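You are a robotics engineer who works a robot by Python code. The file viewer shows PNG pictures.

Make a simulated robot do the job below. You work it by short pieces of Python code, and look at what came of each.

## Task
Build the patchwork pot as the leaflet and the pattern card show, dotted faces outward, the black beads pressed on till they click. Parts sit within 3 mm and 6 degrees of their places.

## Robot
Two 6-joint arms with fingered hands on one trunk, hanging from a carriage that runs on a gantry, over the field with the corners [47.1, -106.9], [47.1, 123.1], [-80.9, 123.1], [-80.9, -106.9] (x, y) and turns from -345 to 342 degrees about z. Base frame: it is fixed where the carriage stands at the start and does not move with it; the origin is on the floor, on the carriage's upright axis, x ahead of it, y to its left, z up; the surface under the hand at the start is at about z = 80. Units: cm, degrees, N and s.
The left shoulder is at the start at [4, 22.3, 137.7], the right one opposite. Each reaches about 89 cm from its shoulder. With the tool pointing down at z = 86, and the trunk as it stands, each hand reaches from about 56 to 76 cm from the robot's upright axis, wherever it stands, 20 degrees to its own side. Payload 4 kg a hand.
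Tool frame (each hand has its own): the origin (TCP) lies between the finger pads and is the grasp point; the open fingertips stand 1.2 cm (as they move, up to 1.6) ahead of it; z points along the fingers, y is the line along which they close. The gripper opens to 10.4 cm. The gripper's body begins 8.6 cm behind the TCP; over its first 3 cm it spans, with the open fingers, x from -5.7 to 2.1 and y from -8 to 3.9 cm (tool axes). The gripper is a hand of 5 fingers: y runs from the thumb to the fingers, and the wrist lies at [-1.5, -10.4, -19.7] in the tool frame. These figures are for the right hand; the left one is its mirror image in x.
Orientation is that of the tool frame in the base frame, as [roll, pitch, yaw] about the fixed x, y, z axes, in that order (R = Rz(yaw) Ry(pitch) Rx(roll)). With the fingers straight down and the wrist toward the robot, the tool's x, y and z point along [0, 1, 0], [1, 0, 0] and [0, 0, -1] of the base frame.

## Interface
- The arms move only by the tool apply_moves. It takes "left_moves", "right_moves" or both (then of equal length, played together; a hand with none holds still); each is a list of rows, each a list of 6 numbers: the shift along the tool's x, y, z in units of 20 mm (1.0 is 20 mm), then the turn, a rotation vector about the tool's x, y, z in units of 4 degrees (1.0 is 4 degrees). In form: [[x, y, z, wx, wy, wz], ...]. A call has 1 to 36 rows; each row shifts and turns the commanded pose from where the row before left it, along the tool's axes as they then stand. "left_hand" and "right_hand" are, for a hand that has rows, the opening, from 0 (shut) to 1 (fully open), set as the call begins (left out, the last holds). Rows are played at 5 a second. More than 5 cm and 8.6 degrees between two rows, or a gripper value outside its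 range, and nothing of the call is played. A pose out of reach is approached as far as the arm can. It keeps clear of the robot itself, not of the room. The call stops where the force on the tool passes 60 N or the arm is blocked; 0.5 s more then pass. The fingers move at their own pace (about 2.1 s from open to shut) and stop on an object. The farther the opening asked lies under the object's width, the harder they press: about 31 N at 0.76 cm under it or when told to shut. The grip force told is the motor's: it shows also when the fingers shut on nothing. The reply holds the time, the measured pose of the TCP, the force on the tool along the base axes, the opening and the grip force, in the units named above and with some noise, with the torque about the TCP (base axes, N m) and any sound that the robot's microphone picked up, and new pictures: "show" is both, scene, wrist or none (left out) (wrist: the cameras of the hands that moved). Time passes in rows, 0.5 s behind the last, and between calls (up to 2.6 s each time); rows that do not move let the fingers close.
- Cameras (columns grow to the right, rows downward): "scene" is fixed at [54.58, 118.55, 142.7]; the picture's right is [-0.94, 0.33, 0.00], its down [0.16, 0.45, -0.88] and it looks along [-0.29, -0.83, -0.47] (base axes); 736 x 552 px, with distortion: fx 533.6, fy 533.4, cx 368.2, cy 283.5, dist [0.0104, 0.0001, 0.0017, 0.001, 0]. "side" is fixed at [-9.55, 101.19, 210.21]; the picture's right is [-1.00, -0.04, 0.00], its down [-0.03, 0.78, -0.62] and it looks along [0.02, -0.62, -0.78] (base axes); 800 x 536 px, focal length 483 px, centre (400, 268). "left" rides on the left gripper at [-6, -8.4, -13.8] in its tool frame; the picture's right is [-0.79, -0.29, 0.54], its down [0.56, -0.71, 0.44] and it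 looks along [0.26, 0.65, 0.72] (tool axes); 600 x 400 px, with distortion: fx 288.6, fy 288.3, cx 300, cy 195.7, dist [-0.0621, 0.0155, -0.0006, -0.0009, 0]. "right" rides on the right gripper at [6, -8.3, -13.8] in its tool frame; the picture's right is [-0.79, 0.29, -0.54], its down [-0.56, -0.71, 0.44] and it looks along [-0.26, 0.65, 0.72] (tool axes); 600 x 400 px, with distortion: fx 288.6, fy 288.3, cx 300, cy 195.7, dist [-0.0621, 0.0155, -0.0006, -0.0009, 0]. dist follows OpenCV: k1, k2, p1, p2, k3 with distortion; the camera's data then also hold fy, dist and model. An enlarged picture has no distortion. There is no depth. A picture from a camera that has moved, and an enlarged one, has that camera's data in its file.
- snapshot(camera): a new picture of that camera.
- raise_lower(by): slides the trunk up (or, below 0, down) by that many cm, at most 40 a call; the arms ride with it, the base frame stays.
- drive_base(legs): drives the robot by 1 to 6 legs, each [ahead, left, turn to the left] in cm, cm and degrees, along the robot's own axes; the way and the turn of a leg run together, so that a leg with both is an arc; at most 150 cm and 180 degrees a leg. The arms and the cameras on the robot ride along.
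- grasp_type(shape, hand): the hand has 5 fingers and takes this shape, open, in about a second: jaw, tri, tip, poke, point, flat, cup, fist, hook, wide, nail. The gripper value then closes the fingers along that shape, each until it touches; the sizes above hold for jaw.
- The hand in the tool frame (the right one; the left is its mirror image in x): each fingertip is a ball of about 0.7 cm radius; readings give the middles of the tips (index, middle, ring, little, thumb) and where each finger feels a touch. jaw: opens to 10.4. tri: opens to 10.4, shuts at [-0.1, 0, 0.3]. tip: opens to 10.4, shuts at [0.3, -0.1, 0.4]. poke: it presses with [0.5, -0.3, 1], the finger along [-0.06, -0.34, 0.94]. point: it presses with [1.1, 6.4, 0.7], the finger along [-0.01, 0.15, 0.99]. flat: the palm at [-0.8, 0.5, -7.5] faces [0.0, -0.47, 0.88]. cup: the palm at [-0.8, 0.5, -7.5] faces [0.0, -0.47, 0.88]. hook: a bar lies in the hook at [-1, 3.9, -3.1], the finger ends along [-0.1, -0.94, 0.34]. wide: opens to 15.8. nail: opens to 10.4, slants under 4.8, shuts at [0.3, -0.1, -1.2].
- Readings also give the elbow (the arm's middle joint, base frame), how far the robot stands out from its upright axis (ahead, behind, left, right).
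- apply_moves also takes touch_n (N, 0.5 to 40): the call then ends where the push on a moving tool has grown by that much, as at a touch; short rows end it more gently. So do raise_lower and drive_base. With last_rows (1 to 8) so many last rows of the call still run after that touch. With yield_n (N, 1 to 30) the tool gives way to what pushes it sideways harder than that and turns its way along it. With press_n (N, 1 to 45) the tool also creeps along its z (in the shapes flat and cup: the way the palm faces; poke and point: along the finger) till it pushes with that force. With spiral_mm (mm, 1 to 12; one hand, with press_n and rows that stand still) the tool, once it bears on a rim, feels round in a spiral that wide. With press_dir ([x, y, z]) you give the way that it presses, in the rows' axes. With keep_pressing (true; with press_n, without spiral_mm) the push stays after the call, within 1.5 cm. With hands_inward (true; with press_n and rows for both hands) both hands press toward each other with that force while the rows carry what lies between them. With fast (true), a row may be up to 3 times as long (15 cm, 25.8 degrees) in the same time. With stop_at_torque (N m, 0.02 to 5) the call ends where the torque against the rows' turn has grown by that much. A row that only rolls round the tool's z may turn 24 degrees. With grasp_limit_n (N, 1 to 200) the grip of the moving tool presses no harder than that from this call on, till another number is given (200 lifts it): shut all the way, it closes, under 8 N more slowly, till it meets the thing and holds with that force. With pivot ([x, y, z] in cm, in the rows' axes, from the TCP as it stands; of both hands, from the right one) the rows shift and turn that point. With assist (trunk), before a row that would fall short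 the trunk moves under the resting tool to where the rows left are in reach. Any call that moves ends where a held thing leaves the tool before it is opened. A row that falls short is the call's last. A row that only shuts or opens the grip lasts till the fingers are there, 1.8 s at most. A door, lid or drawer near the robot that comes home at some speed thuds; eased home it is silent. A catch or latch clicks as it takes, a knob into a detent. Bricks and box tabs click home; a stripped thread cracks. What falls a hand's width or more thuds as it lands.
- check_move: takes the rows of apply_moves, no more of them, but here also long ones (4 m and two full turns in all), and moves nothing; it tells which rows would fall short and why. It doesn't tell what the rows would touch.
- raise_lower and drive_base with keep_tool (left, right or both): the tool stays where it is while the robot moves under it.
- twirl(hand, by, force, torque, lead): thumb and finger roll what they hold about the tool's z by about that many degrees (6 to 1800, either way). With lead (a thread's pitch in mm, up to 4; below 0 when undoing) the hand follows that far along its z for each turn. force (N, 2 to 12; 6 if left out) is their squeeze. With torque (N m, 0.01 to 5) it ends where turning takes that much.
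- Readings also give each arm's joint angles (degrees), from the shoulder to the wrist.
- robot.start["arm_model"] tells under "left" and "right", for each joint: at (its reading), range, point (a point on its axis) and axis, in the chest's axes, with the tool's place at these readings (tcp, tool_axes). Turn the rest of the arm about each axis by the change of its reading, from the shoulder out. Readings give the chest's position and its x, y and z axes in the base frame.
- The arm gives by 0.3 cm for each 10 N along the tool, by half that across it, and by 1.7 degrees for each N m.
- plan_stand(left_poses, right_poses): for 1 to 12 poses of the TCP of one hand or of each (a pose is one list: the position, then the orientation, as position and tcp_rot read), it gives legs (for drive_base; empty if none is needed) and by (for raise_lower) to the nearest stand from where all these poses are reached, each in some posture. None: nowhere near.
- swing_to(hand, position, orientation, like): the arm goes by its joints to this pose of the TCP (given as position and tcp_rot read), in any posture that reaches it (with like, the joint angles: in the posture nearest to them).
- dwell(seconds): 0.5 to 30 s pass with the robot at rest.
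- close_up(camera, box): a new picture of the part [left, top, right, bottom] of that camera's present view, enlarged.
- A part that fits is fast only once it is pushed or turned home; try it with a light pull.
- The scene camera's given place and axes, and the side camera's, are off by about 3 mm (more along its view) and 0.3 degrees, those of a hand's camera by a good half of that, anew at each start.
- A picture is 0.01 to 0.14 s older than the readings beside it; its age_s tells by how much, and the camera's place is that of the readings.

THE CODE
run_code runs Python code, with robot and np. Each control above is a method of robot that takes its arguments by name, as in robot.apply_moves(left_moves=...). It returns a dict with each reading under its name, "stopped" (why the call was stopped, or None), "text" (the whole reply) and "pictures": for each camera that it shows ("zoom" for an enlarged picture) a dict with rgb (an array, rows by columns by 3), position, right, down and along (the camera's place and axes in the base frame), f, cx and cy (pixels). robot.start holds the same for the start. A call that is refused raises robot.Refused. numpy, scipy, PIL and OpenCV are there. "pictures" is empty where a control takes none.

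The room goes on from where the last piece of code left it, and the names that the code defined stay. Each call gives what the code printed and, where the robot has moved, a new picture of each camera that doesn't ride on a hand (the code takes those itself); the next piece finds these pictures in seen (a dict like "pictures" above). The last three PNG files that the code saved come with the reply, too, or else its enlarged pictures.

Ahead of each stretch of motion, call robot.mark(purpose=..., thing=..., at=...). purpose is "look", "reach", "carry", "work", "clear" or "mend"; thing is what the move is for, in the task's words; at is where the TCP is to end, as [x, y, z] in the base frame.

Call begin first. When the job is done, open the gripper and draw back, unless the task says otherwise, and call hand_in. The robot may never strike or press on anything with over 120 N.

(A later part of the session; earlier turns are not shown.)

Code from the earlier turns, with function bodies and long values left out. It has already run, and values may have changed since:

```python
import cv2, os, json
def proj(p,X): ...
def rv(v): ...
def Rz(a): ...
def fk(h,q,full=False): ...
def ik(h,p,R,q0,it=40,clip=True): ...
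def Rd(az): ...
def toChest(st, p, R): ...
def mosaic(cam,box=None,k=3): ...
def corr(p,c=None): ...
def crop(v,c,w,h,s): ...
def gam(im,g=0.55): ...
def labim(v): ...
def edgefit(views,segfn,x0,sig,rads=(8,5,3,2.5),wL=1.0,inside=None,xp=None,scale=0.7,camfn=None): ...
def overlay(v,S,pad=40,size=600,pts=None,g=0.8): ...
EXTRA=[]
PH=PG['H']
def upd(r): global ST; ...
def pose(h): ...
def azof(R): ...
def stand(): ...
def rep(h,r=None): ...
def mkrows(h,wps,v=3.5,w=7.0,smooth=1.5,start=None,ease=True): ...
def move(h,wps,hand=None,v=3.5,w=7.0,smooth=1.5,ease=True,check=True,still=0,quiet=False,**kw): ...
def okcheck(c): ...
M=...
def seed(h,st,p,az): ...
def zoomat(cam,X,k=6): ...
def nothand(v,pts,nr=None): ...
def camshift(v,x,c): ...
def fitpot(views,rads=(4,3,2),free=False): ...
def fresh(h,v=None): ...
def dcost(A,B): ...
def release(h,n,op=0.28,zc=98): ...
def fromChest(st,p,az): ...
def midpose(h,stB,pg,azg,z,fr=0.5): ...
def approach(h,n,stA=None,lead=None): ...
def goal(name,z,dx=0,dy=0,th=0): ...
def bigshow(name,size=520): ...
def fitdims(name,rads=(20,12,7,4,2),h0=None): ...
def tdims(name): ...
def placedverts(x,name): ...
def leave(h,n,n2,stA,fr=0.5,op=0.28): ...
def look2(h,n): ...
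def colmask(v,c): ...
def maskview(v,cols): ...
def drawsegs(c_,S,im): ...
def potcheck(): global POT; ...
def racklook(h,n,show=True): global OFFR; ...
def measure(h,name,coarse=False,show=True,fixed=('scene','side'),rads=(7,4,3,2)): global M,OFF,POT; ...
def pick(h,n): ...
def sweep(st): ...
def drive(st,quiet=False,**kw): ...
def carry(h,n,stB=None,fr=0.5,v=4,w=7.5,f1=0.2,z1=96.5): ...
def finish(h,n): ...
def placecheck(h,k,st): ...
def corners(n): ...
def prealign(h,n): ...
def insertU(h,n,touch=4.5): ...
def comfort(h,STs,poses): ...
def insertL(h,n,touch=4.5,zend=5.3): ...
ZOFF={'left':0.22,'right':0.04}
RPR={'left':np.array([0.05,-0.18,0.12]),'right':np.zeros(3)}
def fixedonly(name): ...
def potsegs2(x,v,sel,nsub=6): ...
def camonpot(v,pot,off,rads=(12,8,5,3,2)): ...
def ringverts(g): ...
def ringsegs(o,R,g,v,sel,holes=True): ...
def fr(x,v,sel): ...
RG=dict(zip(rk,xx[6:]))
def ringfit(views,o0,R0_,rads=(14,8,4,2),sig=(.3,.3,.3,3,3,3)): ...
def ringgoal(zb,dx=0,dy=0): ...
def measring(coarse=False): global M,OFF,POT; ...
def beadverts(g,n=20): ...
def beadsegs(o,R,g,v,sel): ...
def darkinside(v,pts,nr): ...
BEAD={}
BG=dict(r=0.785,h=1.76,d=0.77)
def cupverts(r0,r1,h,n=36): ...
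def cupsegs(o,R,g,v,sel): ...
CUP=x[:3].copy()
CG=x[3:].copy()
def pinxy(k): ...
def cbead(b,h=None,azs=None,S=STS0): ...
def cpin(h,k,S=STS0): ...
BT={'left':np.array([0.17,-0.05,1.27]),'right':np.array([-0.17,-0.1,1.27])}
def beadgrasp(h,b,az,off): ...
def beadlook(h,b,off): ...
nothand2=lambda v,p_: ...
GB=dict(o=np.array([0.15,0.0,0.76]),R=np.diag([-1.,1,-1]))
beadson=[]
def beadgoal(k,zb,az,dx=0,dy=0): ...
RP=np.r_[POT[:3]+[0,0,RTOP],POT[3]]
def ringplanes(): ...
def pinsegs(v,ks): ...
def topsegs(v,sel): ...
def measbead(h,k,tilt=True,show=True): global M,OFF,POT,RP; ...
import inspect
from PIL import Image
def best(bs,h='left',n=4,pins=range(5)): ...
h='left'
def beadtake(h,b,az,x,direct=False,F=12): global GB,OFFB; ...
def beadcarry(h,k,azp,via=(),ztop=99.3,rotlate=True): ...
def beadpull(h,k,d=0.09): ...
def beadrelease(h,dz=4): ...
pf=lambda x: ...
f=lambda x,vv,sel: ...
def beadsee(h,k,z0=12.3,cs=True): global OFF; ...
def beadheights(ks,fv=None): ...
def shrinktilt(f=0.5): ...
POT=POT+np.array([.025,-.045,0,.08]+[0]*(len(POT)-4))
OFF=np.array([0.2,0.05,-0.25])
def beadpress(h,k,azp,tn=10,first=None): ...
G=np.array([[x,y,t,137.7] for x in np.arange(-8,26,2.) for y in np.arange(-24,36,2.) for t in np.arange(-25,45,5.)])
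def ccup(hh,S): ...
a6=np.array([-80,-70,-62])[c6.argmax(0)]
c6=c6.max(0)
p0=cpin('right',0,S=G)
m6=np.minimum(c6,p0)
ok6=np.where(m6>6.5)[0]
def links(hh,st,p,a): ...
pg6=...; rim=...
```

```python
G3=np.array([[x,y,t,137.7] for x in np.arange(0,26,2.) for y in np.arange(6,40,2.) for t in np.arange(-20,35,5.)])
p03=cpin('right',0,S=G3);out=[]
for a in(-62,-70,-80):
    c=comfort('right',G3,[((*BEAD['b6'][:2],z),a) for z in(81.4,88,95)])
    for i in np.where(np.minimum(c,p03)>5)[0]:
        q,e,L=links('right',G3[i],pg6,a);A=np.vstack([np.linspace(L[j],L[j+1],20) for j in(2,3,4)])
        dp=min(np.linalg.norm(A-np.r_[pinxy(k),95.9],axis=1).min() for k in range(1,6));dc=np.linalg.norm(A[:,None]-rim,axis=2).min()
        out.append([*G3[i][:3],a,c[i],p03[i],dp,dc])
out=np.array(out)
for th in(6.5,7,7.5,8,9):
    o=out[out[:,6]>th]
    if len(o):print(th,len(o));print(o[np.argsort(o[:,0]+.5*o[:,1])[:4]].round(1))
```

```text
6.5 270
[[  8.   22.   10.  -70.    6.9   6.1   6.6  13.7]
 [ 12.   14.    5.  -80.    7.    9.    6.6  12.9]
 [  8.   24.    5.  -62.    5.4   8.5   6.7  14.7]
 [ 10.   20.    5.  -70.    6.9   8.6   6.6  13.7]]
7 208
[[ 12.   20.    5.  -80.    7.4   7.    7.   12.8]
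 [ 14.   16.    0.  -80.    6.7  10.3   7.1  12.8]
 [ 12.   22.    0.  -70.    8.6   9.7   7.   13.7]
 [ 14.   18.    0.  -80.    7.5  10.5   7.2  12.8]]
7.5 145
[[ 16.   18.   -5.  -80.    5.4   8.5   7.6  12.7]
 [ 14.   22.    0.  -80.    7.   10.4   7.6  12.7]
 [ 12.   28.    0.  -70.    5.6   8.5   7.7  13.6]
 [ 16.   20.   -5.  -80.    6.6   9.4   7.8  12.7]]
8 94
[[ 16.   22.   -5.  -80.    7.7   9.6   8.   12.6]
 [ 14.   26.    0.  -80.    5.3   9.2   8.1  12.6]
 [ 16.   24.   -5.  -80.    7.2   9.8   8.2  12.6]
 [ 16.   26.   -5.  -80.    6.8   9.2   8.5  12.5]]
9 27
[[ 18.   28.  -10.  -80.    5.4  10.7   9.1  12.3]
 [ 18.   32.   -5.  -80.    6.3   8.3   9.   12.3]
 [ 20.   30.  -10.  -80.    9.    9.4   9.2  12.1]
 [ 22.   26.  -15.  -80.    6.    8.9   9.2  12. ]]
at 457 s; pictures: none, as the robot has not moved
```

```python
stB=[16,23,-5];sB=np.r_[stB,137.7];s=stand()
for rel in((25,40),(30,40),(35,38),(30,45),(22,45)):
    print(rel,[[round(comfort('left',s[None],[fromChest(s,np.r_[rel,z-s[3]],a)])[0],1) for a in(-60,-40,-20,0,20,40)] for z in(92,98)],fromChest(sB,np.r_[rel,-40],0)[0].round(0))
print(toChest(s,*pose('right'))[0],azof(toChest(s,*pose('right'))[1]))
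for rel,z in(((50,-33),104),((51,-35),102),((52,-36),100),((54,-36),96)):
    print(rel,z,[round(comfort('right',s[None],[fromChest(s,np.r_[rel,z-s[3]],a)])[0],1) for a in(35,10,-15,-40,-60,-75)])
```

```text
(25, 40) [[np.float64(-15.0), np.float64(-15.0), np.float64(-14.1), np.float64(-13.5), np.float64(-6.6), np.float64(-0.6)], [np.float64(-15.0), np.float64(-15.0), np.float64(-15.0), np.float64(-15.0), np.float64(-15.0), np.float64(-10.9)]] [44. 61. 98.]
(30, 40) [[np.float64(-12.4), np.float64(-12.4), np.float64(-12.2), np.float64(-5.2), np.float64(2.7), np.float64(3.4)], [np.float64(-15.0), np.float64(-15.0), np.float64(-15.0), np.float64(-15.0), np.float64(-15.0), np.float64(-6.8)]] [49. 60. 98.]
(35, 38) [[np.float64(6.2), np.float64(3.4), np.float64(4.3), np.float64(6.0), np.float64(6.1), np.float64(8.2)], [np.float64(-15.0), np.float64(-14.4), np.float64(-10.6), np.float64(-11.1), np.float64(-3.3), np.float64(-0.8)]] [54. 58. 98.]
(30, 45) [[np.float64(-13.4), np.float64(-14.1), np.float64(-14.1), np.float64(-12.7), np.float64(-12.0), np.float64(4.9)], [np.float64(-15.0), np.float64(-15.0), np.float64(-15.0), np.float64(-15.0), np.float64(-15.0), np.float64(-15.0)]] [50. 65. 98.]
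(22, 45) [[np.float64(-15.0), np.float64(-15.0), np.float64(-15.0), np.float64(-15.0), np.float64(-14.5), np.float64(-12.2)], [np.float64(-15.0), np.float64(-15.0), np.float64(-15.0), np.float64(-15.0), np.float64(-15.0), np.float64(-15.0)]] [42. 66. 98.]
[ 50.11 -32.71 -33.78] 35.3
(50, -33) 104 [np.float64(11.5), np.float64(10.9), np.float64(9.9), np.float64(6.9), np.float64(3.2), np.float64(-0.7)]
(51, -35) 102 [np.float64(12.0), np.float64(12.0), np.float64(12.0), np.float64(10.6), np.float64(7.1), np.float64(2.1)]
(52, -36) 100 [np.float64(12.0), np.float64(12.0), np.float64(12.0), np.float64(11.4), np.float64(9.6), np.float64(5.2)]
(54, -36) 96 [np.float64(12.0), np.float64(12.0), np.float64(12.0), np.float64(12.0), np.float64(12.0), np.float64(10.0)]
at 457 s; pictures: none, as the robot has not moved
```

```python
def move2(wl,wr,hands={},v=3.5,w=7.0,**kw):
    rl,_=mkrows('left',wl,v,w);rr,_=mkrows('right',wr,v,w);n=max(len(rl),len(rr))
    rl+=[[0.]*6]*(n-len(rl));rr+=[[0.]*6]*(n-len(rr))
    c=robot.check_move(left_moves=rl,right_moves=rr)
    if not okcheck(c):print(c['text']);raise RuntimeError('short')
    if kw.pop('dry',False):return n
    r=upd(robot.apply_moves(left_moves=rl,right_moves=rr,**hands,**kw));rep('left',r);rep('right',r);return r
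p,R=pose('left')
pl,al=fromChest(s,np.r_[36,38,91-s[3]],-35);prr,ar=fromChest(s,np.r_[52,-35,101.3-s[3]],-40)
wl=[(p+[0,0,2.0],R,1.2),(p+[-.5,.8,4.3],R,2.5),((33,6,97),Rd(-58)),(pl,Rd(al))];wr=[(prr,Rd(ar))]
print(pl,prr,move2(wl,wr,dry=True))
beadrelease('left')
robot.mark(purpose='clear',thing='black bead',at=[float(a) for a in pl])
move2(wl,wr)
sw,d,th=sweep(stB);print(sw['left'][::5].round(0),sw['right'][::5].round(0))
h='right';az=-80;OFFB=np.array([-.1,-.1,-ZOFF[h]]);pg=beadgrasp(h,'b6',az,OFFB);Rg=Rd(az)
robot.mark(purpose='reach',thing='black bead',at=[float(a) for a in pg])
drive(stB)
print(pose('right'),ZOFF)
beadheights([1,2,3,4,5])
v=zoomat('scene',POT[:3]+[5,0,10],4);Image.fromarray(gam(v['rgb'],.7)).save('a.png')
```

```text
[24.45 19.96 91.  ] [ 15.29 -54.21 101.3 ] 16
3.06 None
left t 462.2 p [24.33 20.17 91.06] az -54.7 tilt [-0.2  0.1] F [0.4, -0.4, -0.3] T [-0.02, -0.01, -0.01] w 3.01 gf 0.0 stand [-22.11  -3.91 -19.4  137.67] stopped: None
    {"left joints allow a turn about the tool's z of": [80.0, -150.0], "right joints allow a turn about the tool's z of": [60.0, -130.0]}
right t 462.2 p [ 15.38 -54.25 101.3 ] az -59.1 tilt [0.1 0.2] F [0.2, -1.1, -0.5] T [-0.02, 0.02, 0.02] w 2.84 gf 0.0 stand [-22.11  -3.91 -19.4  137.67] stopped: None
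    {"left joints allow a turn about the tool's z of": [80.0, -150.0], "right joints allow a turn about the tool's z of": [60.0, -130.0]}
[[24. 20. 91.]
 [33. 29. 91.]
 [41. 38. 91.]
 [48. 48. 91.]
 [55. 58. 91.]] [[ 15. -54. 101.]
 [ 29. -46. 101.]
 [ 41. -37. 101.]
 [ 53. -27. 101.]
 [ 65. -16. 101.]]
drive -> [ 15.93  23.24  -4.9  137.74] None 465.3
(array([ 64.79, -16.24, 101.31]), array([[ 0.7 ,  0.71,  0.  ],
       [ 0.71, -0.7 ,  0.  ],
       [ 0.  ,  0.  , -1.  ]])) {'left': 0.22, 'right': 0.04}
1 [ 0.   -0.   12.21 -0.08 -0.1 ] [33, 0] [33, 0]
2 [-0.01  0.03 12.24 -0.15 -0.69] [27, 7] [28, 9]
3 [-0.02  0.   12.26 -0.43  0.  ] [42, 0] [43, 0]
4 [-0.02  0.   12.26 -0.33 -0.01] [44, 0] [44, 0]
5 [-0.01  0.   12.25 -0.21 -0.06] [45, 0] [45, 0]
at 465 s; pictures: scene, side, a.png
```

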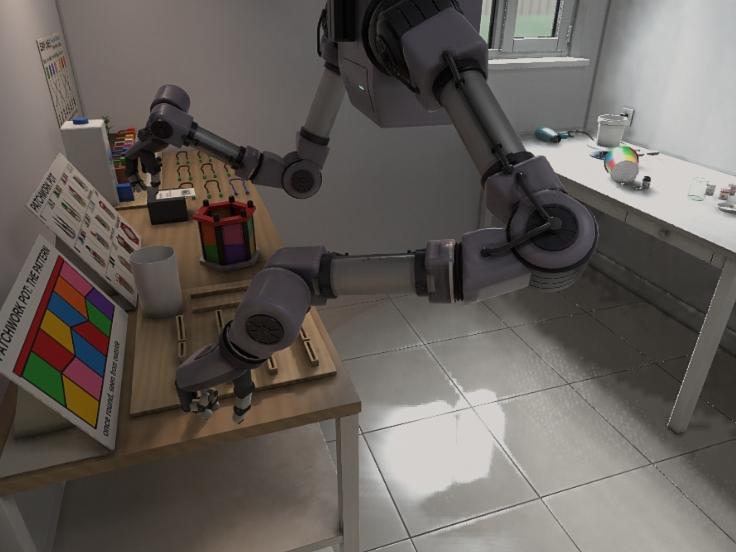

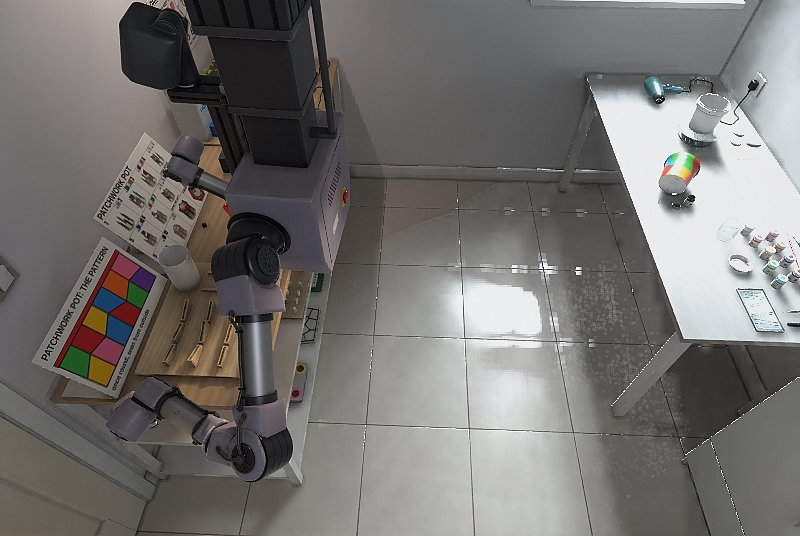

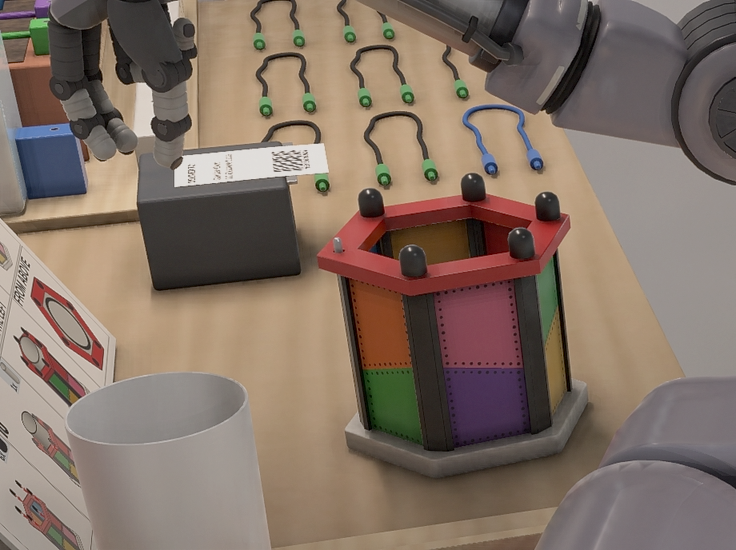

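```python
move(h,[(np.r_[pg[:2]+[-.9,.3],93],Rd(-76)),(pg+[-.2,0,6.5],Rg,2.8),(pg+[0,0,4.6],Rg,2.0),(pg+[0,0,2.8],Rg,1.2)],hand=0.28,v=2.5)
x,im=beadlook(h,'b6',OFFB)
v=zoomat('scene',np.array([56,-10,95.]),3)
Image.fromarray(np.hstack([im,cv2.resize(gam(v['rgb'],.7),(586,440))])).save('a.png')
Image.fromarray(gam(robot.snapshot(camera='right')['pictures']['right']['rgb'],.8)).resize((900,600)).save('b.png')
```

```text
right t 468.1 p [ 66.77 -17.92  84.33] az -80.0 tilt [ 0.2 -0.1] F [0.0, 0.7, 0.5] T [0.01, 0.0, 0.03] w 2.84 gf 0.1 stand [ 15.96  23.26  -4.9  137.74] stopped: None
    {"right joints allow a turn about the tool's z of": [50.0, -160.0]}
bead offset [ 0.23  0.07 -0.06] [63] [63] in tool [ 0.3  -0.06  3.87]
at 468 s; pictures: scene, side, a.png, b.png
```

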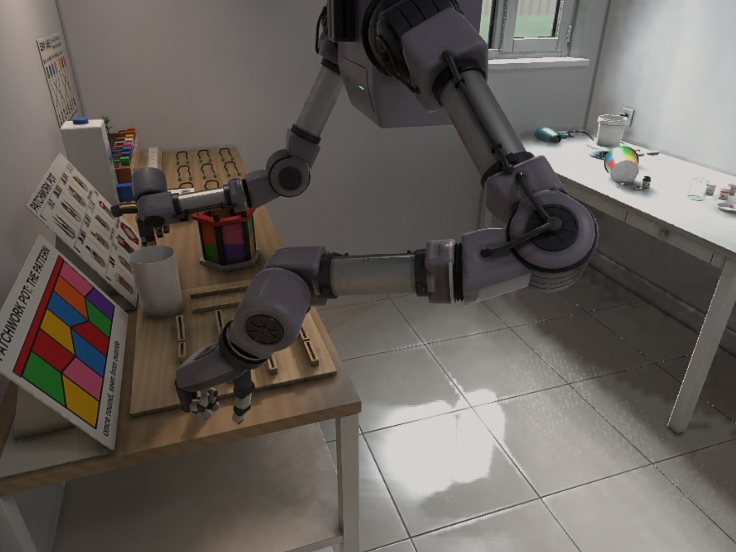

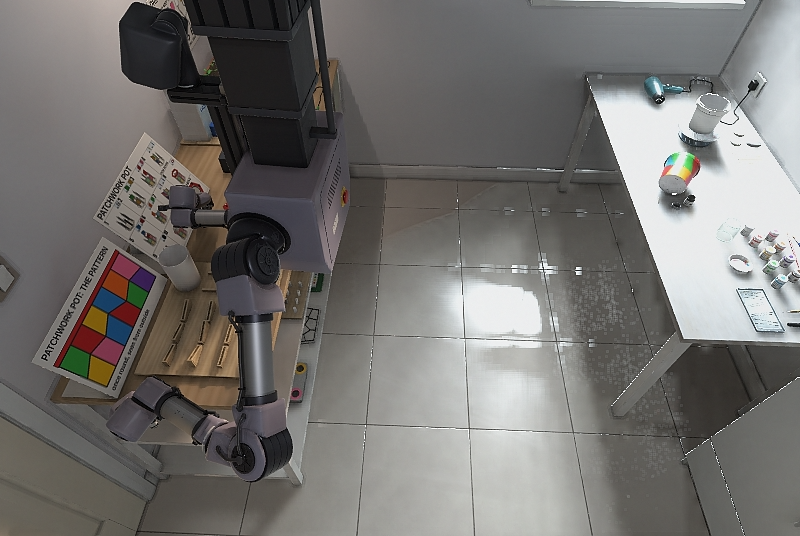

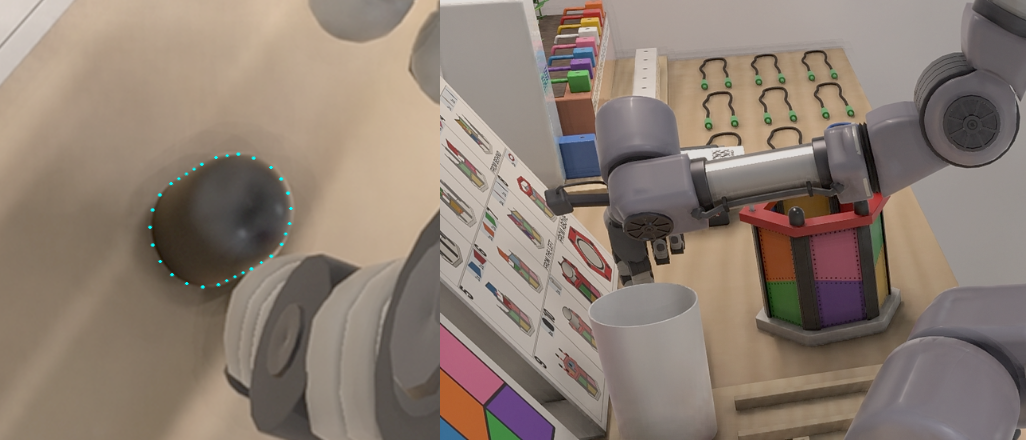

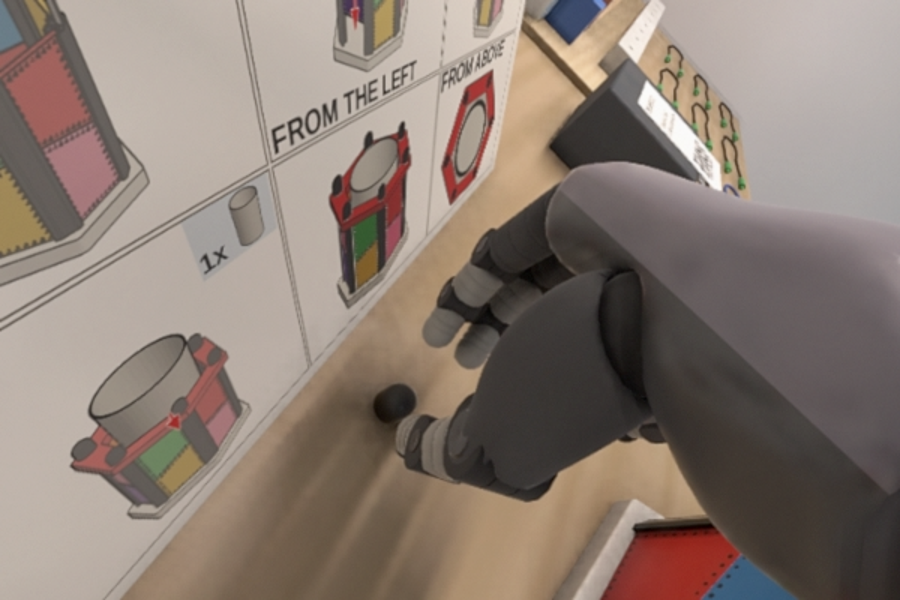

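```python
pf_,Rf=fresh(h);dd=Rf.T@(pf_-np.array([66.77,-17.92,84.33]));print(dd)
BT['right']=np.array([-0.12,0.05,1.17])-np.clip(dd,-.2,.2);print(BT['right'])
beadtake(h,'b6',az,x)
s=stand();azs=np.arange(-90,41,10)
print(dict(zip(azs.tolist(),np.round([comfort(h,s[None],[((*pinxy(0),z),a) for z in(95,100)])[0] for a in azs],1).tolist())))
```

```text
[ 0.07 -0.12 -0.  ]
[-0.19  0.17  1.17]
[67.08, -17.69, 81.5] [-0.6, -0.4, -0.1] None
right t 471.9 p [ 67.01 -17.55  81.55] az -80.1 tilt [-0.2  0.4] F [-0.7, 0.7, 0.7] T [-0.02, -0.01, -0.01] w 0.85 gf 9.7 stand [ 15.97  23.25  -4.9  137.74] stopped: None
    {'left_mean force': [0.13, -0.06, -0.04], 'right_mean force': [0.05, 0.03, 0.42], 'right_touch': [[0.38, 0.92, 0.51], [-0.58, 0.75, 0.45], None, None, [0.07, -0.46, 0.36]], "right joints allow a turn about the tool's z of": [40.0, -150.0]}
[[0.7, 1.34, 0.44], [-1.05, 1.0, 0.39], [-2.63, -0.77, -6.25], [-4.18, -0.91, -6.72], [0.02, -1.0, 0.25]]
{-90: -3.2, -80: 1.0, -70: 4.5, -60: 6.8, -50: 6.8, -40: 5.3, -30: 3.7, -20: 2.3, -10: 1.4, 0: 1.4, 10: 2.2, 20: 3.2, 30: 4.4, 40: 5.9}
at 472 s; pictures: scene, side, a.png
```

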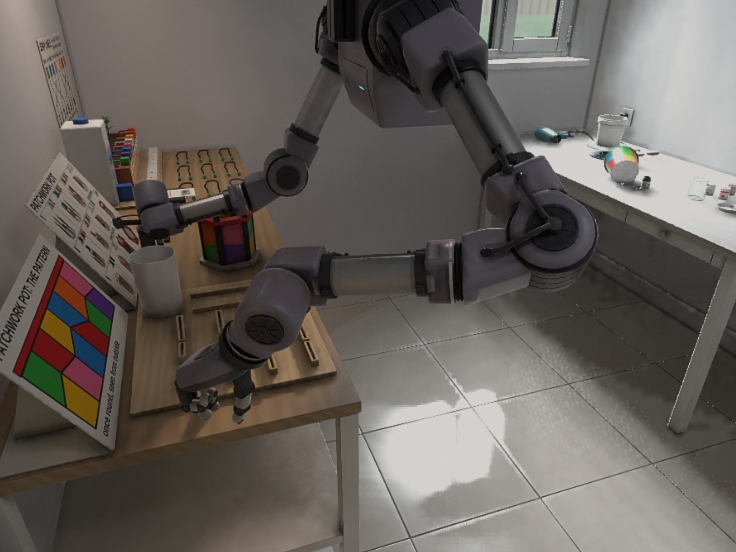

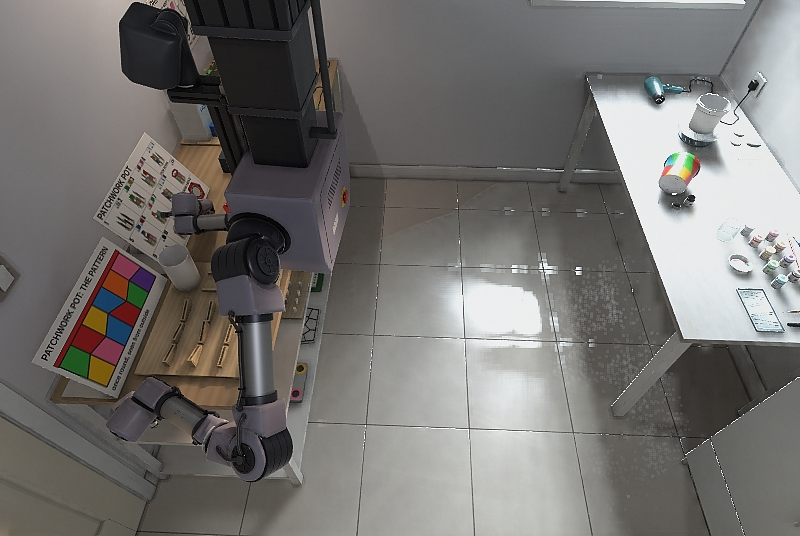

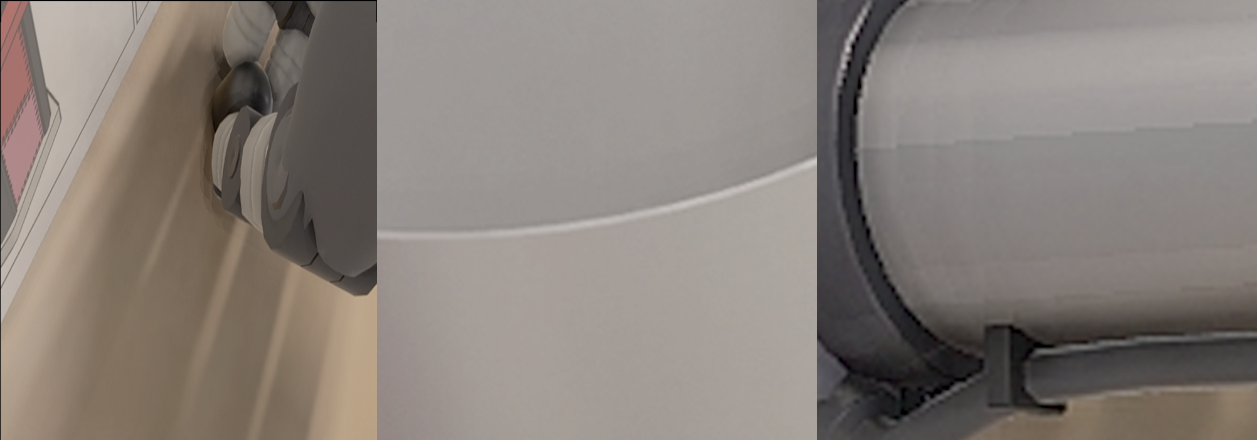

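```python
def measbead(h,k,tilt=True,cams=('scene',)):
    global OFF,M
    hv=mosaic(h,[240,130,480,400] if h=='left' else [120,130,360,400],3);p,R=fresh(h,hv);hv=corr(hv);labim(hv)
    fv=[corr(zoomat(c,POT[:3]+[0,0,9],5 if c=='scene' else 6)) for c in cams]
    EXTRA[:]=ringplanes()
    px,inf=fitpot(fv,rads=(5,3,2));print('pot moved',px[:4]-POT[:4],inf['inl'])
    c=POT[:3]+[0,0,PH];x0=np.r_[-OFF[:2],ZOFF[h],RPR[h]]
    cx,inf=edgefit([hv],lambda x,vv,sel:topsegs(vv,sel),x0,[.3,.3,.15,.25,.25,.3],rads=(22,16,10,6,3,2),wL=.6,inside=nothand,camfn=lambda x,vv:camshift(vv,x,c))
    hc=camshift(hv,cx,c);print('camshift',cx,inf['inl'],inf['n'],inf['sd'][:3]);OFF=-cx[:3]
    o0=p-OFF+R@GB['o'];R0_=R@GB['R'];pin=np.r_[pinxy(k),POT[2]]
    pf=lambda x:(o0+x[:3]+R0_@[0,0,.7]-rv(np.radians([x[3],x[4],0]))@R0_@[0,0,.7],rv(np.radians([x[3],x[4],0]))@R0_)
    f=lambda x,vv,sel:beadsegs(*pf(x),BG,vv,sel)
    x,inf=edgefit([hc]+fv,f,np.zeros(5),[.15,.15,.15]+[3 if tilt else .01]*2,rads=(10,6,4,2),inside=darkinside);o,Rb=pf(x)
    print('bead rel pin',o-pin,'axis',np.degrees(Rb[:2,2]),inf['inl'],inf['n'],inf['sd'])
    GB['o']=R.T@(o-p+OFF);GB['R']=R.T@Rb;print('in hand',GB['o'],np.degrees(GB['R'][:2,2]));M=dict(hc=hc,fv=fv,rel=o-pin,ax=np.degrees(Rb[:2,2]))
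    ims=[]
    for v in [hc]+fv:
        cen=o+[0,0,0.2];w=v['f']*(7 if v is hc else 5.5)/np.linalg.norm(v['position']-cen);c_=crop(v,proj(v,cen)[0],w,w,520/w)
        ims.append(drawsegs(c_,np.vstack([f(x,v,None)[0],pinsegs(v,[k]),ringsegs(RP[:3],Rz(RP[3]),RG,v,None,False)[0]]),cv2.resize(gam(c_['rgb'],.6),(520,520))))
    Image.fromarray(np.hstack(ims)).save('a.png')
GB['o']=np.array([-0.05,0.3,1.1]);OFF=np.array([0.1,0.0,-0.05])
p,R=pose(h)
r=beadcarry(h,0,-56,via=[(np.r_[p[:2]+[-.5,0],93],R),((63,-16.8,98.8),Rd(-72))])
```

```text
right t 475.2 p [ 54.28 -14.47  96.6 ] az -55.9 tilt [ 0.3 -0.4] F [-0.1, 0.2, -0.2] T [0.01, 0.03, -0.01] w 0.93 gf 11.7 stand [ 15.96  23.25  -4.9  137.74] stopped: None
    {'right_touch': [[0.39, 0.96, 0.45], [-0.62, 0.83, 0.47], None, None, [-0.01, -0.47, 0.39]], "right joints allow a turn about the tool's z of": [50.0, -150.0]}
pot moved [-0.   -0.22  0.   -0.02] [222]
camshift [-0.08 -0.1   0.04 -0.14  0.27  0.1 ] [232] [240] [0.01 0.01 0.03]
bead rel pin [ 0.3   0.17 13.65] axis [-0.94 -1.67] [34, 24] [40, 26] [0.01 0.03 0.03 2.31 1.04]
in hand [0.16 0.19 1.14] [-1.97  0.46]
at 475 s; pictures: scene, side, a.png
```

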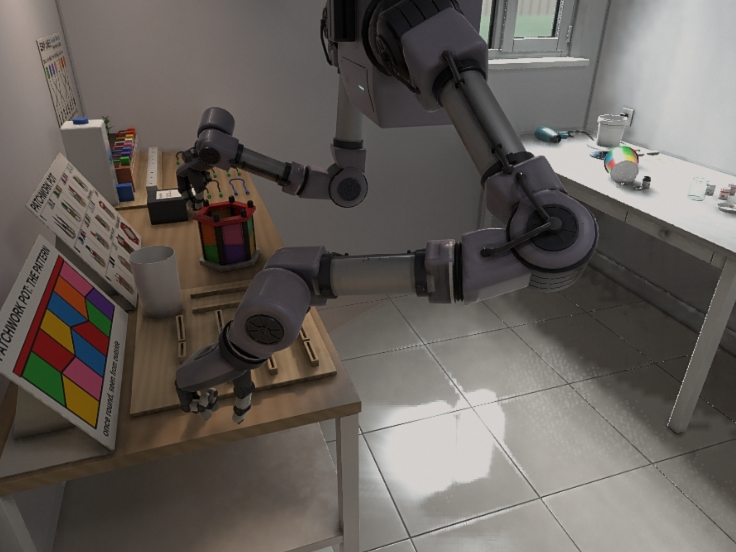

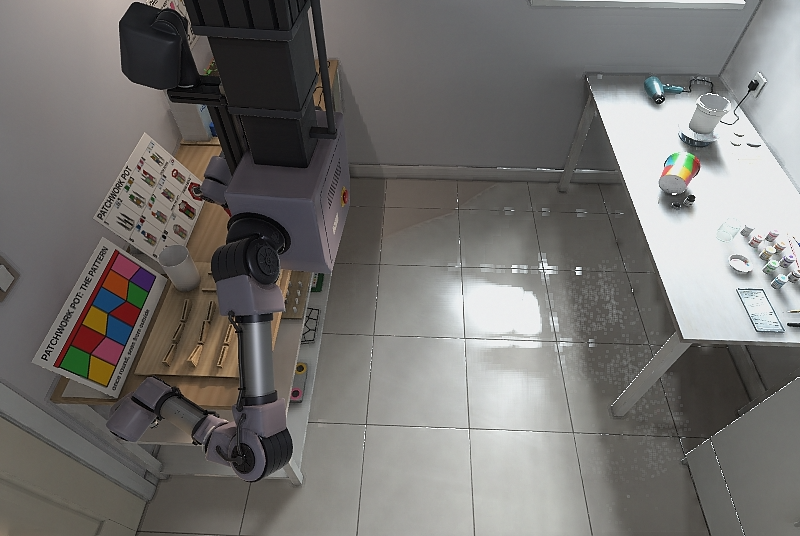

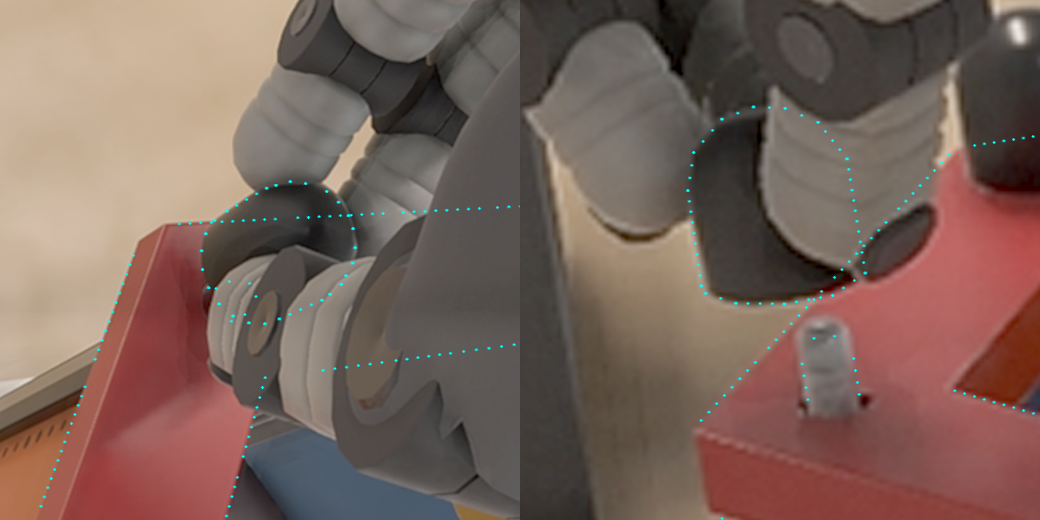

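```python
shrinktilt(0.5)
r=beadpress(h,0,-56,first=13.45)
```

```text
right t 478.6 p [ 54.23 -14.83  95.11] az -56.0 tilt [-0.5 -0.7] F [-0.1, 2.3, 7.0] T [-0.05, 0.0, -0.02] w 0.93 gf 11.9 stand [ 16.21  23.31  -4.9  137.73] stopped: None
    {'right_touch': [[0.38, 1.02, 0.46], [-0.58, 0.83, 0.58], None, None, [0.02, -0.51, 0.34]], "right joints allow a turn about the tool's z of": [60.0, -160.0], 'heard': 'snap'}
HEARD snap [[0.7, 1.25, 0.3], [-0.98, 1.02, 0.26], [-2.66, -0.45, -6.59], [-4.26, -0.67, -7.03], [0.02, -1.03, 0.33]]
pot moved [-0.   -0.22  0.   -0.04] [224]
camshift [-0.25 -0.17  0.15 -0.04  0.4   0.15] [226] [237] [0.01 0.01 0.03]
bead rel pin [ 0.07 -0.06 12.24] axis [-2.17  0.15] [26, 15] [29, 17] [0.01 0.04 0.04 2.62 1.71]
in hand [0.17 0.23 1.15] [-2.36 -0.57]
at 479 s; pictures: scene, side, a.png
```

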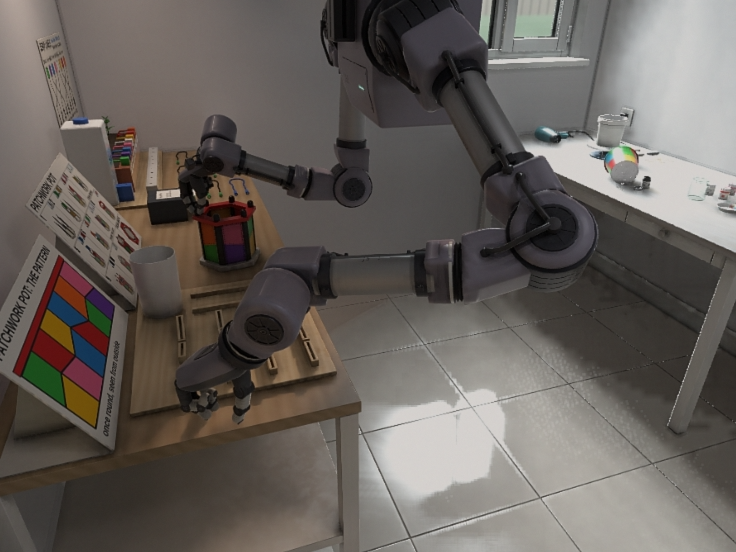

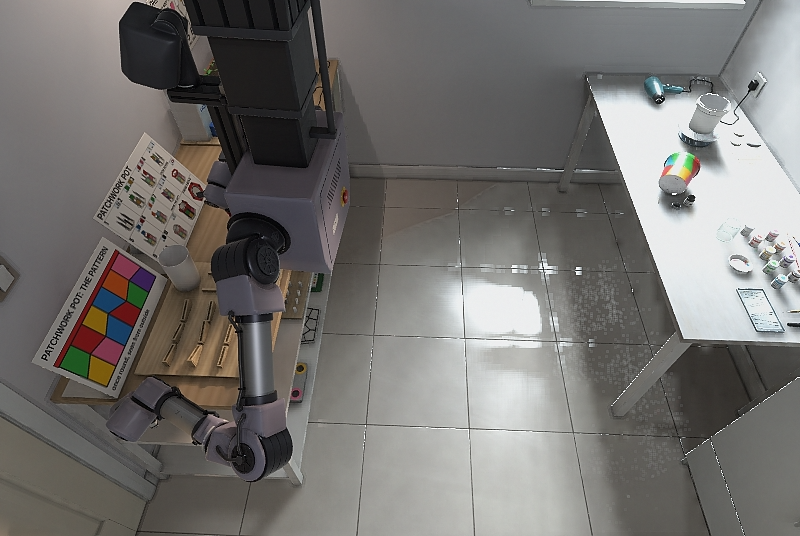

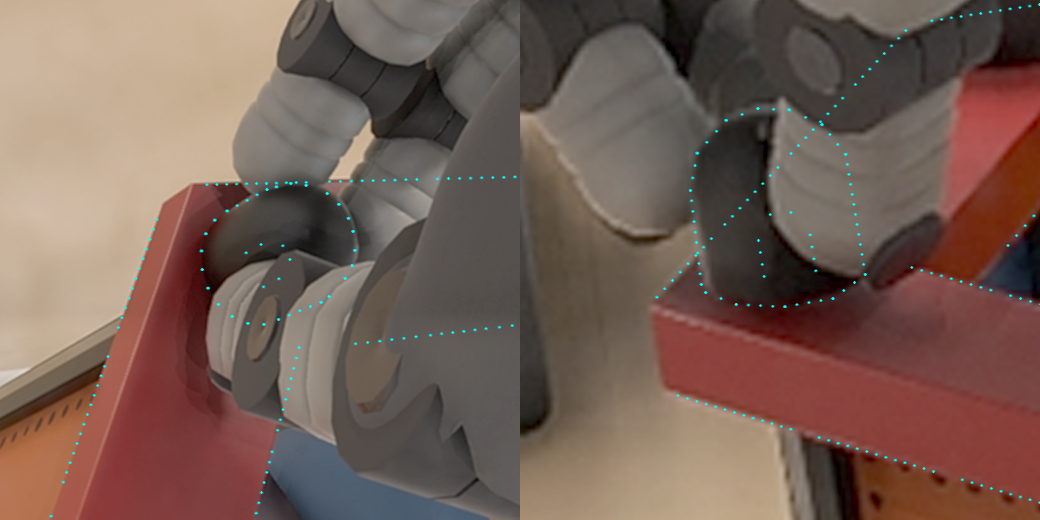

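```python
r=beadpull(h,0,0.6);beadson.append(0)
s=stand();print(s)
for cz in(137.7,143,148,153):
    G2=np.array([[x,y,t,cz] for x in np.arange(-16,18,1.) for y in np.arange(-16,36,1.) for t in np.arange(-30,46,3.)])
    c1,a1,c2,a2=ccup('right',G2);m=np.minimum(c1,c2)
    cost=np.hypot(G2[:,0]-s[0],G2[:,1]-s[1])+.6*abs(G2[:,2]-s[2])
    for th in(5,7):
        ok=np.where(m>th)[0]
        if len(ok):i=ok[np.argmin(cost[ok])];print(cz,th,len(ok),G2[i],round(c1[i],1),a1[i],round(c2[i],1),a2[i],round(cost[i],1))
    i=m.argmax();print('  best',G2[i],round(c1[i],1),a1[i],round(c2[i],1),a2[i])
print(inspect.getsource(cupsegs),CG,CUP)
```

```text
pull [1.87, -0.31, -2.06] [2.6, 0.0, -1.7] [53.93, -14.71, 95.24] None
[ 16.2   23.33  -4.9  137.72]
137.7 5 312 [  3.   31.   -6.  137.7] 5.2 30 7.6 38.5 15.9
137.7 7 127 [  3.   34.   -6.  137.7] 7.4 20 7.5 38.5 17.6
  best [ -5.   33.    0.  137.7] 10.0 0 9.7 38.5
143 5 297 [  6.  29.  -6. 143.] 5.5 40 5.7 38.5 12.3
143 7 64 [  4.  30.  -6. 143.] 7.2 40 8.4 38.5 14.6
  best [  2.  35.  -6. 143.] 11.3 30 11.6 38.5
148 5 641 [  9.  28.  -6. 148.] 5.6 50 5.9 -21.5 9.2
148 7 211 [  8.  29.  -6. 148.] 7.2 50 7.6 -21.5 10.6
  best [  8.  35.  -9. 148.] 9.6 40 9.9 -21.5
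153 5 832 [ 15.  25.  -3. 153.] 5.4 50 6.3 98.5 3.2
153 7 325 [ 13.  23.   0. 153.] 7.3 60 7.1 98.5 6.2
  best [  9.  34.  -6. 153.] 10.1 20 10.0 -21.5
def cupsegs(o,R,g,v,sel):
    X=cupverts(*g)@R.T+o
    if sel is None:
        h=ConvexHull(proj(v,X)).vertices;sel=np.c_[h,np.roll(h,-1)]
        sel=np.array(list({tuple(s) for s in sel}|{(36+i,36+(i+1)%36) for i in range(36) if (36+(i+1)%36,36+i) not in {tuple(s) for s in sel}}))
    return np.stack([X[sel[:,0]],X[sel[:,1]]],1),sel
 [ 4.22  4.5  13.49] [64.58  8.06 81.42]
at 480 s; pictures: scene, side
```

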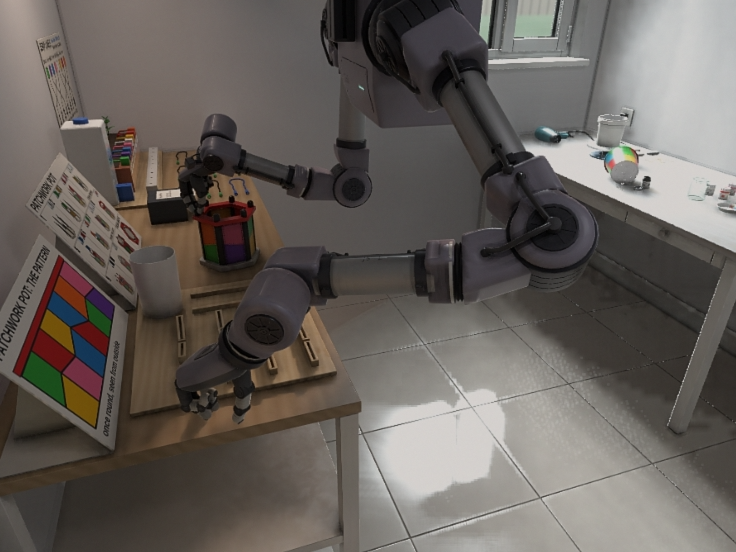

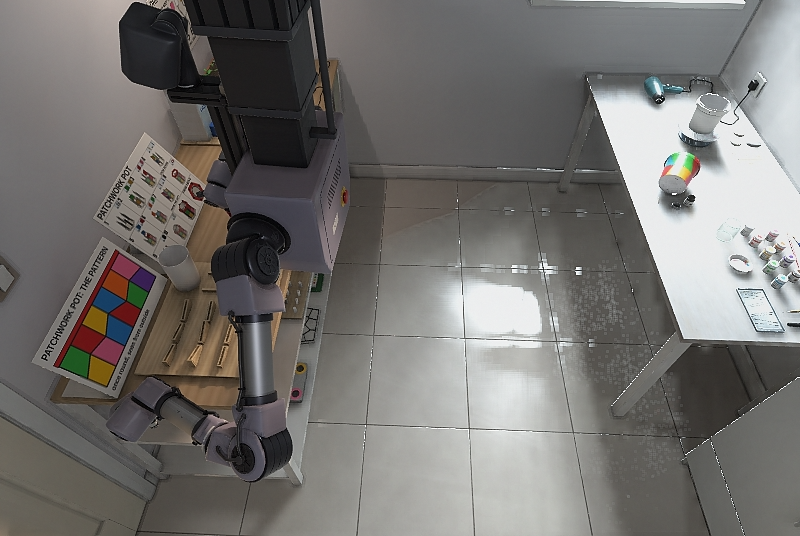

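```python
for stB in([-5,33,0],[-2,33,-3],[0,34,-5]):
    sB=np.r_[stB,137.7];print(stB)
    print(' cup',{a:[round(comfort(h,sB[None],[((*CUP[:2],z),a)])[0],1).item() for z in(94.5,102,110.5)] for a in(-30,-20,-10,0,10,20,30)})
    print(' pot',{a:[round(comfort(h,sB[None],[((*POT[:2],z),a)])[0],1).item() for z in(95,102,110.5)] for a in(-21.5,38.5)})
    Ss=np.linspace(s,sB,5)
    for q,a in(((57,-8,100.5),-40),((59,-4,100.5),-30),((61,0,100.5),-20)):print(' mid',q,a,comfort(h,Ss,[(q,a)]).round(1))
```

```text
[-5, 33, 0]
 cup {-30: [2.9, 6.0, 5.5], -20: [6.0, 7.6, 7.1], -10: [8.3, 9.4, 9.1], 0: [10.0, 11.5, 11.3], 10: [10.0, 11.9, 11.8], 20: [8.8, 12.0, 11.8], 30: [6.1, 12.0, 11.8]}
 pot {-21.5: [12.0, 12.0, 9.1], 38.5: [12.0, 12.0, 9.7]}
 mid (57, -8, 100.5) -40 [-1.   7.5 10.8 12.  12. ]
 mid (59, -4, 100.5) -30 [-6.5  2.9 10.2 11.6 12. ]
 mid (61, 0, 100.5) -20 [-13.3  -2.4   5.9  11.1  12. ]
[-2, 33, -3]
 cup {-30: [1.7, 2.0, 1.2], -20: [4.0, 3.6, 2.8], -10: [6.0, 5.5, 4.9], 0: [7.7, 7.5, 7.0], 10: [8.9, 9.2, 8.7], 20: [9.1, 10.8, 10.1], 30: [7.9, 11.8, 10.4]}
 pot {-21.5: [12.0, 12.0, 9.0], 38.5: [12.0, 12.0, 10.0]}
 mid (57, -8, 100.5) -40 [-1.   7.2  9.9 12.  12. ]
 mid (59, -4, 100.5) -30 [-6.5  1.7  8.  11.2 11.8]
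 mid (61, 0, 100.5) -20 [-13.3  -3.9   3.9   8.5  11.7]
[0, 34, -5]
 cup {-30: [1.1, 0.4, -0.6], -20: [3.0, 2.0, 1.2], -10: [4.9, 4.0, 3.3], 0: [6.9, 6.2, 5.6], 10: [8.6, 8.5, 8.0], 20: [9.8, 10.7, 9.5], 30: [9.4, 11.8, 9.3]}
 pot {-21.5: [12.0, 12.0, 8.9], 38.5: [12.0, 12.0, 10.1]}
 mid (57, -8, 100.5) -40 [-1.   7.2  9.7 11.8 12. ]
 mid (59, -4, 100.5) -30 [-6.5  1.4  7.5 11.3 11.8]
 mid (61, 0, 100.5) -20 [-13.3  -4.2   3.3   7.8  10.7]
at 480 s; pictures: none, as the robot has not moved
```

```python
p,R=pose(h);stB=[-5,33,0];sB=np.r_[stB,137.7]
q=np.array([55.2,-12.5,100.]);print(comfort(h,np.linspace(s,sB,5),[(q,-50)]))
beadrelease(h)
move(h,[(p+[0,0,2.2],R,1.2),(q,Rd(-50),2.0)])
robot.mark(purpose='reach',thing='cup',at=[float(CUP[0]),float(CUP[1]),94.6])
_,d,th=sweep(stB)
r=upd(robot.drive_base(legs=[[float(d[0]),float(d[1]),float(th)]],keep_tool='right'));rep(h,r);print(pose('left')[0])
beadheights(range(6))
fv=[corr(zoomat(c,CUP+[0,0,7],4 if c=='scene' else 6)) for c in('scene','side')]
f=lambda x,vv,sel:cupsegs(CUP+x[:3],np.eye(3),CG,vv,sel)
x,inf=edgefit(fv,f,np.zeros(3),[.3,.3,.1],rads=(8,5,3,2));print('cup',x,inf['inl'],inf['n'])
Image.fromarray(np.hstack([overlay(v,f(x,v,None)[0],size=520,pad=40,g=.8) for v in fv])).save('a.png')
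ims=[zoomat(c,POT[:3]+[0,0,8],6) for c in('scene','side')]
Image.fromarray(np.hstack([cv2.resize(gam(v['rgb'],.7),(int(v['rgb'].shape[1]*540/v['rgb'].shape[0]),540)) for v in ims])).save('b.png')
```

```text
[ 4.82  9.72 10.77 11.96 11.99]
2.99 None
right t 482.6 p [ 55.35 -12.59 100.14] az -50.0 tilt [-0.4 -0.4] F [-0.5, -0.5, 0.6] T [0.02, 0.0, 0.02] w 2.98 gf 0.1 stand [ 16.18  23.32  -4.9  137.73] stopped: None
    {"right joints allow a turn about the tool's z of": [50.0, -140.0]}
right t 488.0 p [ 55.18 -12.49  99.93] az -50.0 tilt [ 0.2 -0.2] F [-0.4, 0.2, 0.0] T [-0.02, 0.03, 0.0] w 2.98 gf 0.0 stand [ -5.35  33.09  -0.2  137.68] stopped: None
[30.67 71.02 91.21]
0 [-0.01  0.03 12.26 -0.71 -0.23] [46, 32] [46, 32]
1 [ 0.    0.03 12.25 -0.24  0.22] [37, 36] [37, 36]
2 [-0.01  0.06 12.28 -0.4  -0.29] [27, 31] [27, 31]
3 [-0.03 -0.   12.25 -0.25 -0.16] [42, 6] [43, 7]
4 [-0.03  0.01 12.26 -0.35 -0.03] [44, 12] [44, 12]
5 [-0.01  0.   12.24 -0.16 -0.41] [45, 0] [45, 0]
cup [-0.07  0.05  0.12] [190, 216] [237, 244]
at 488 s; pictures: scene, side, a.png, b.png
```

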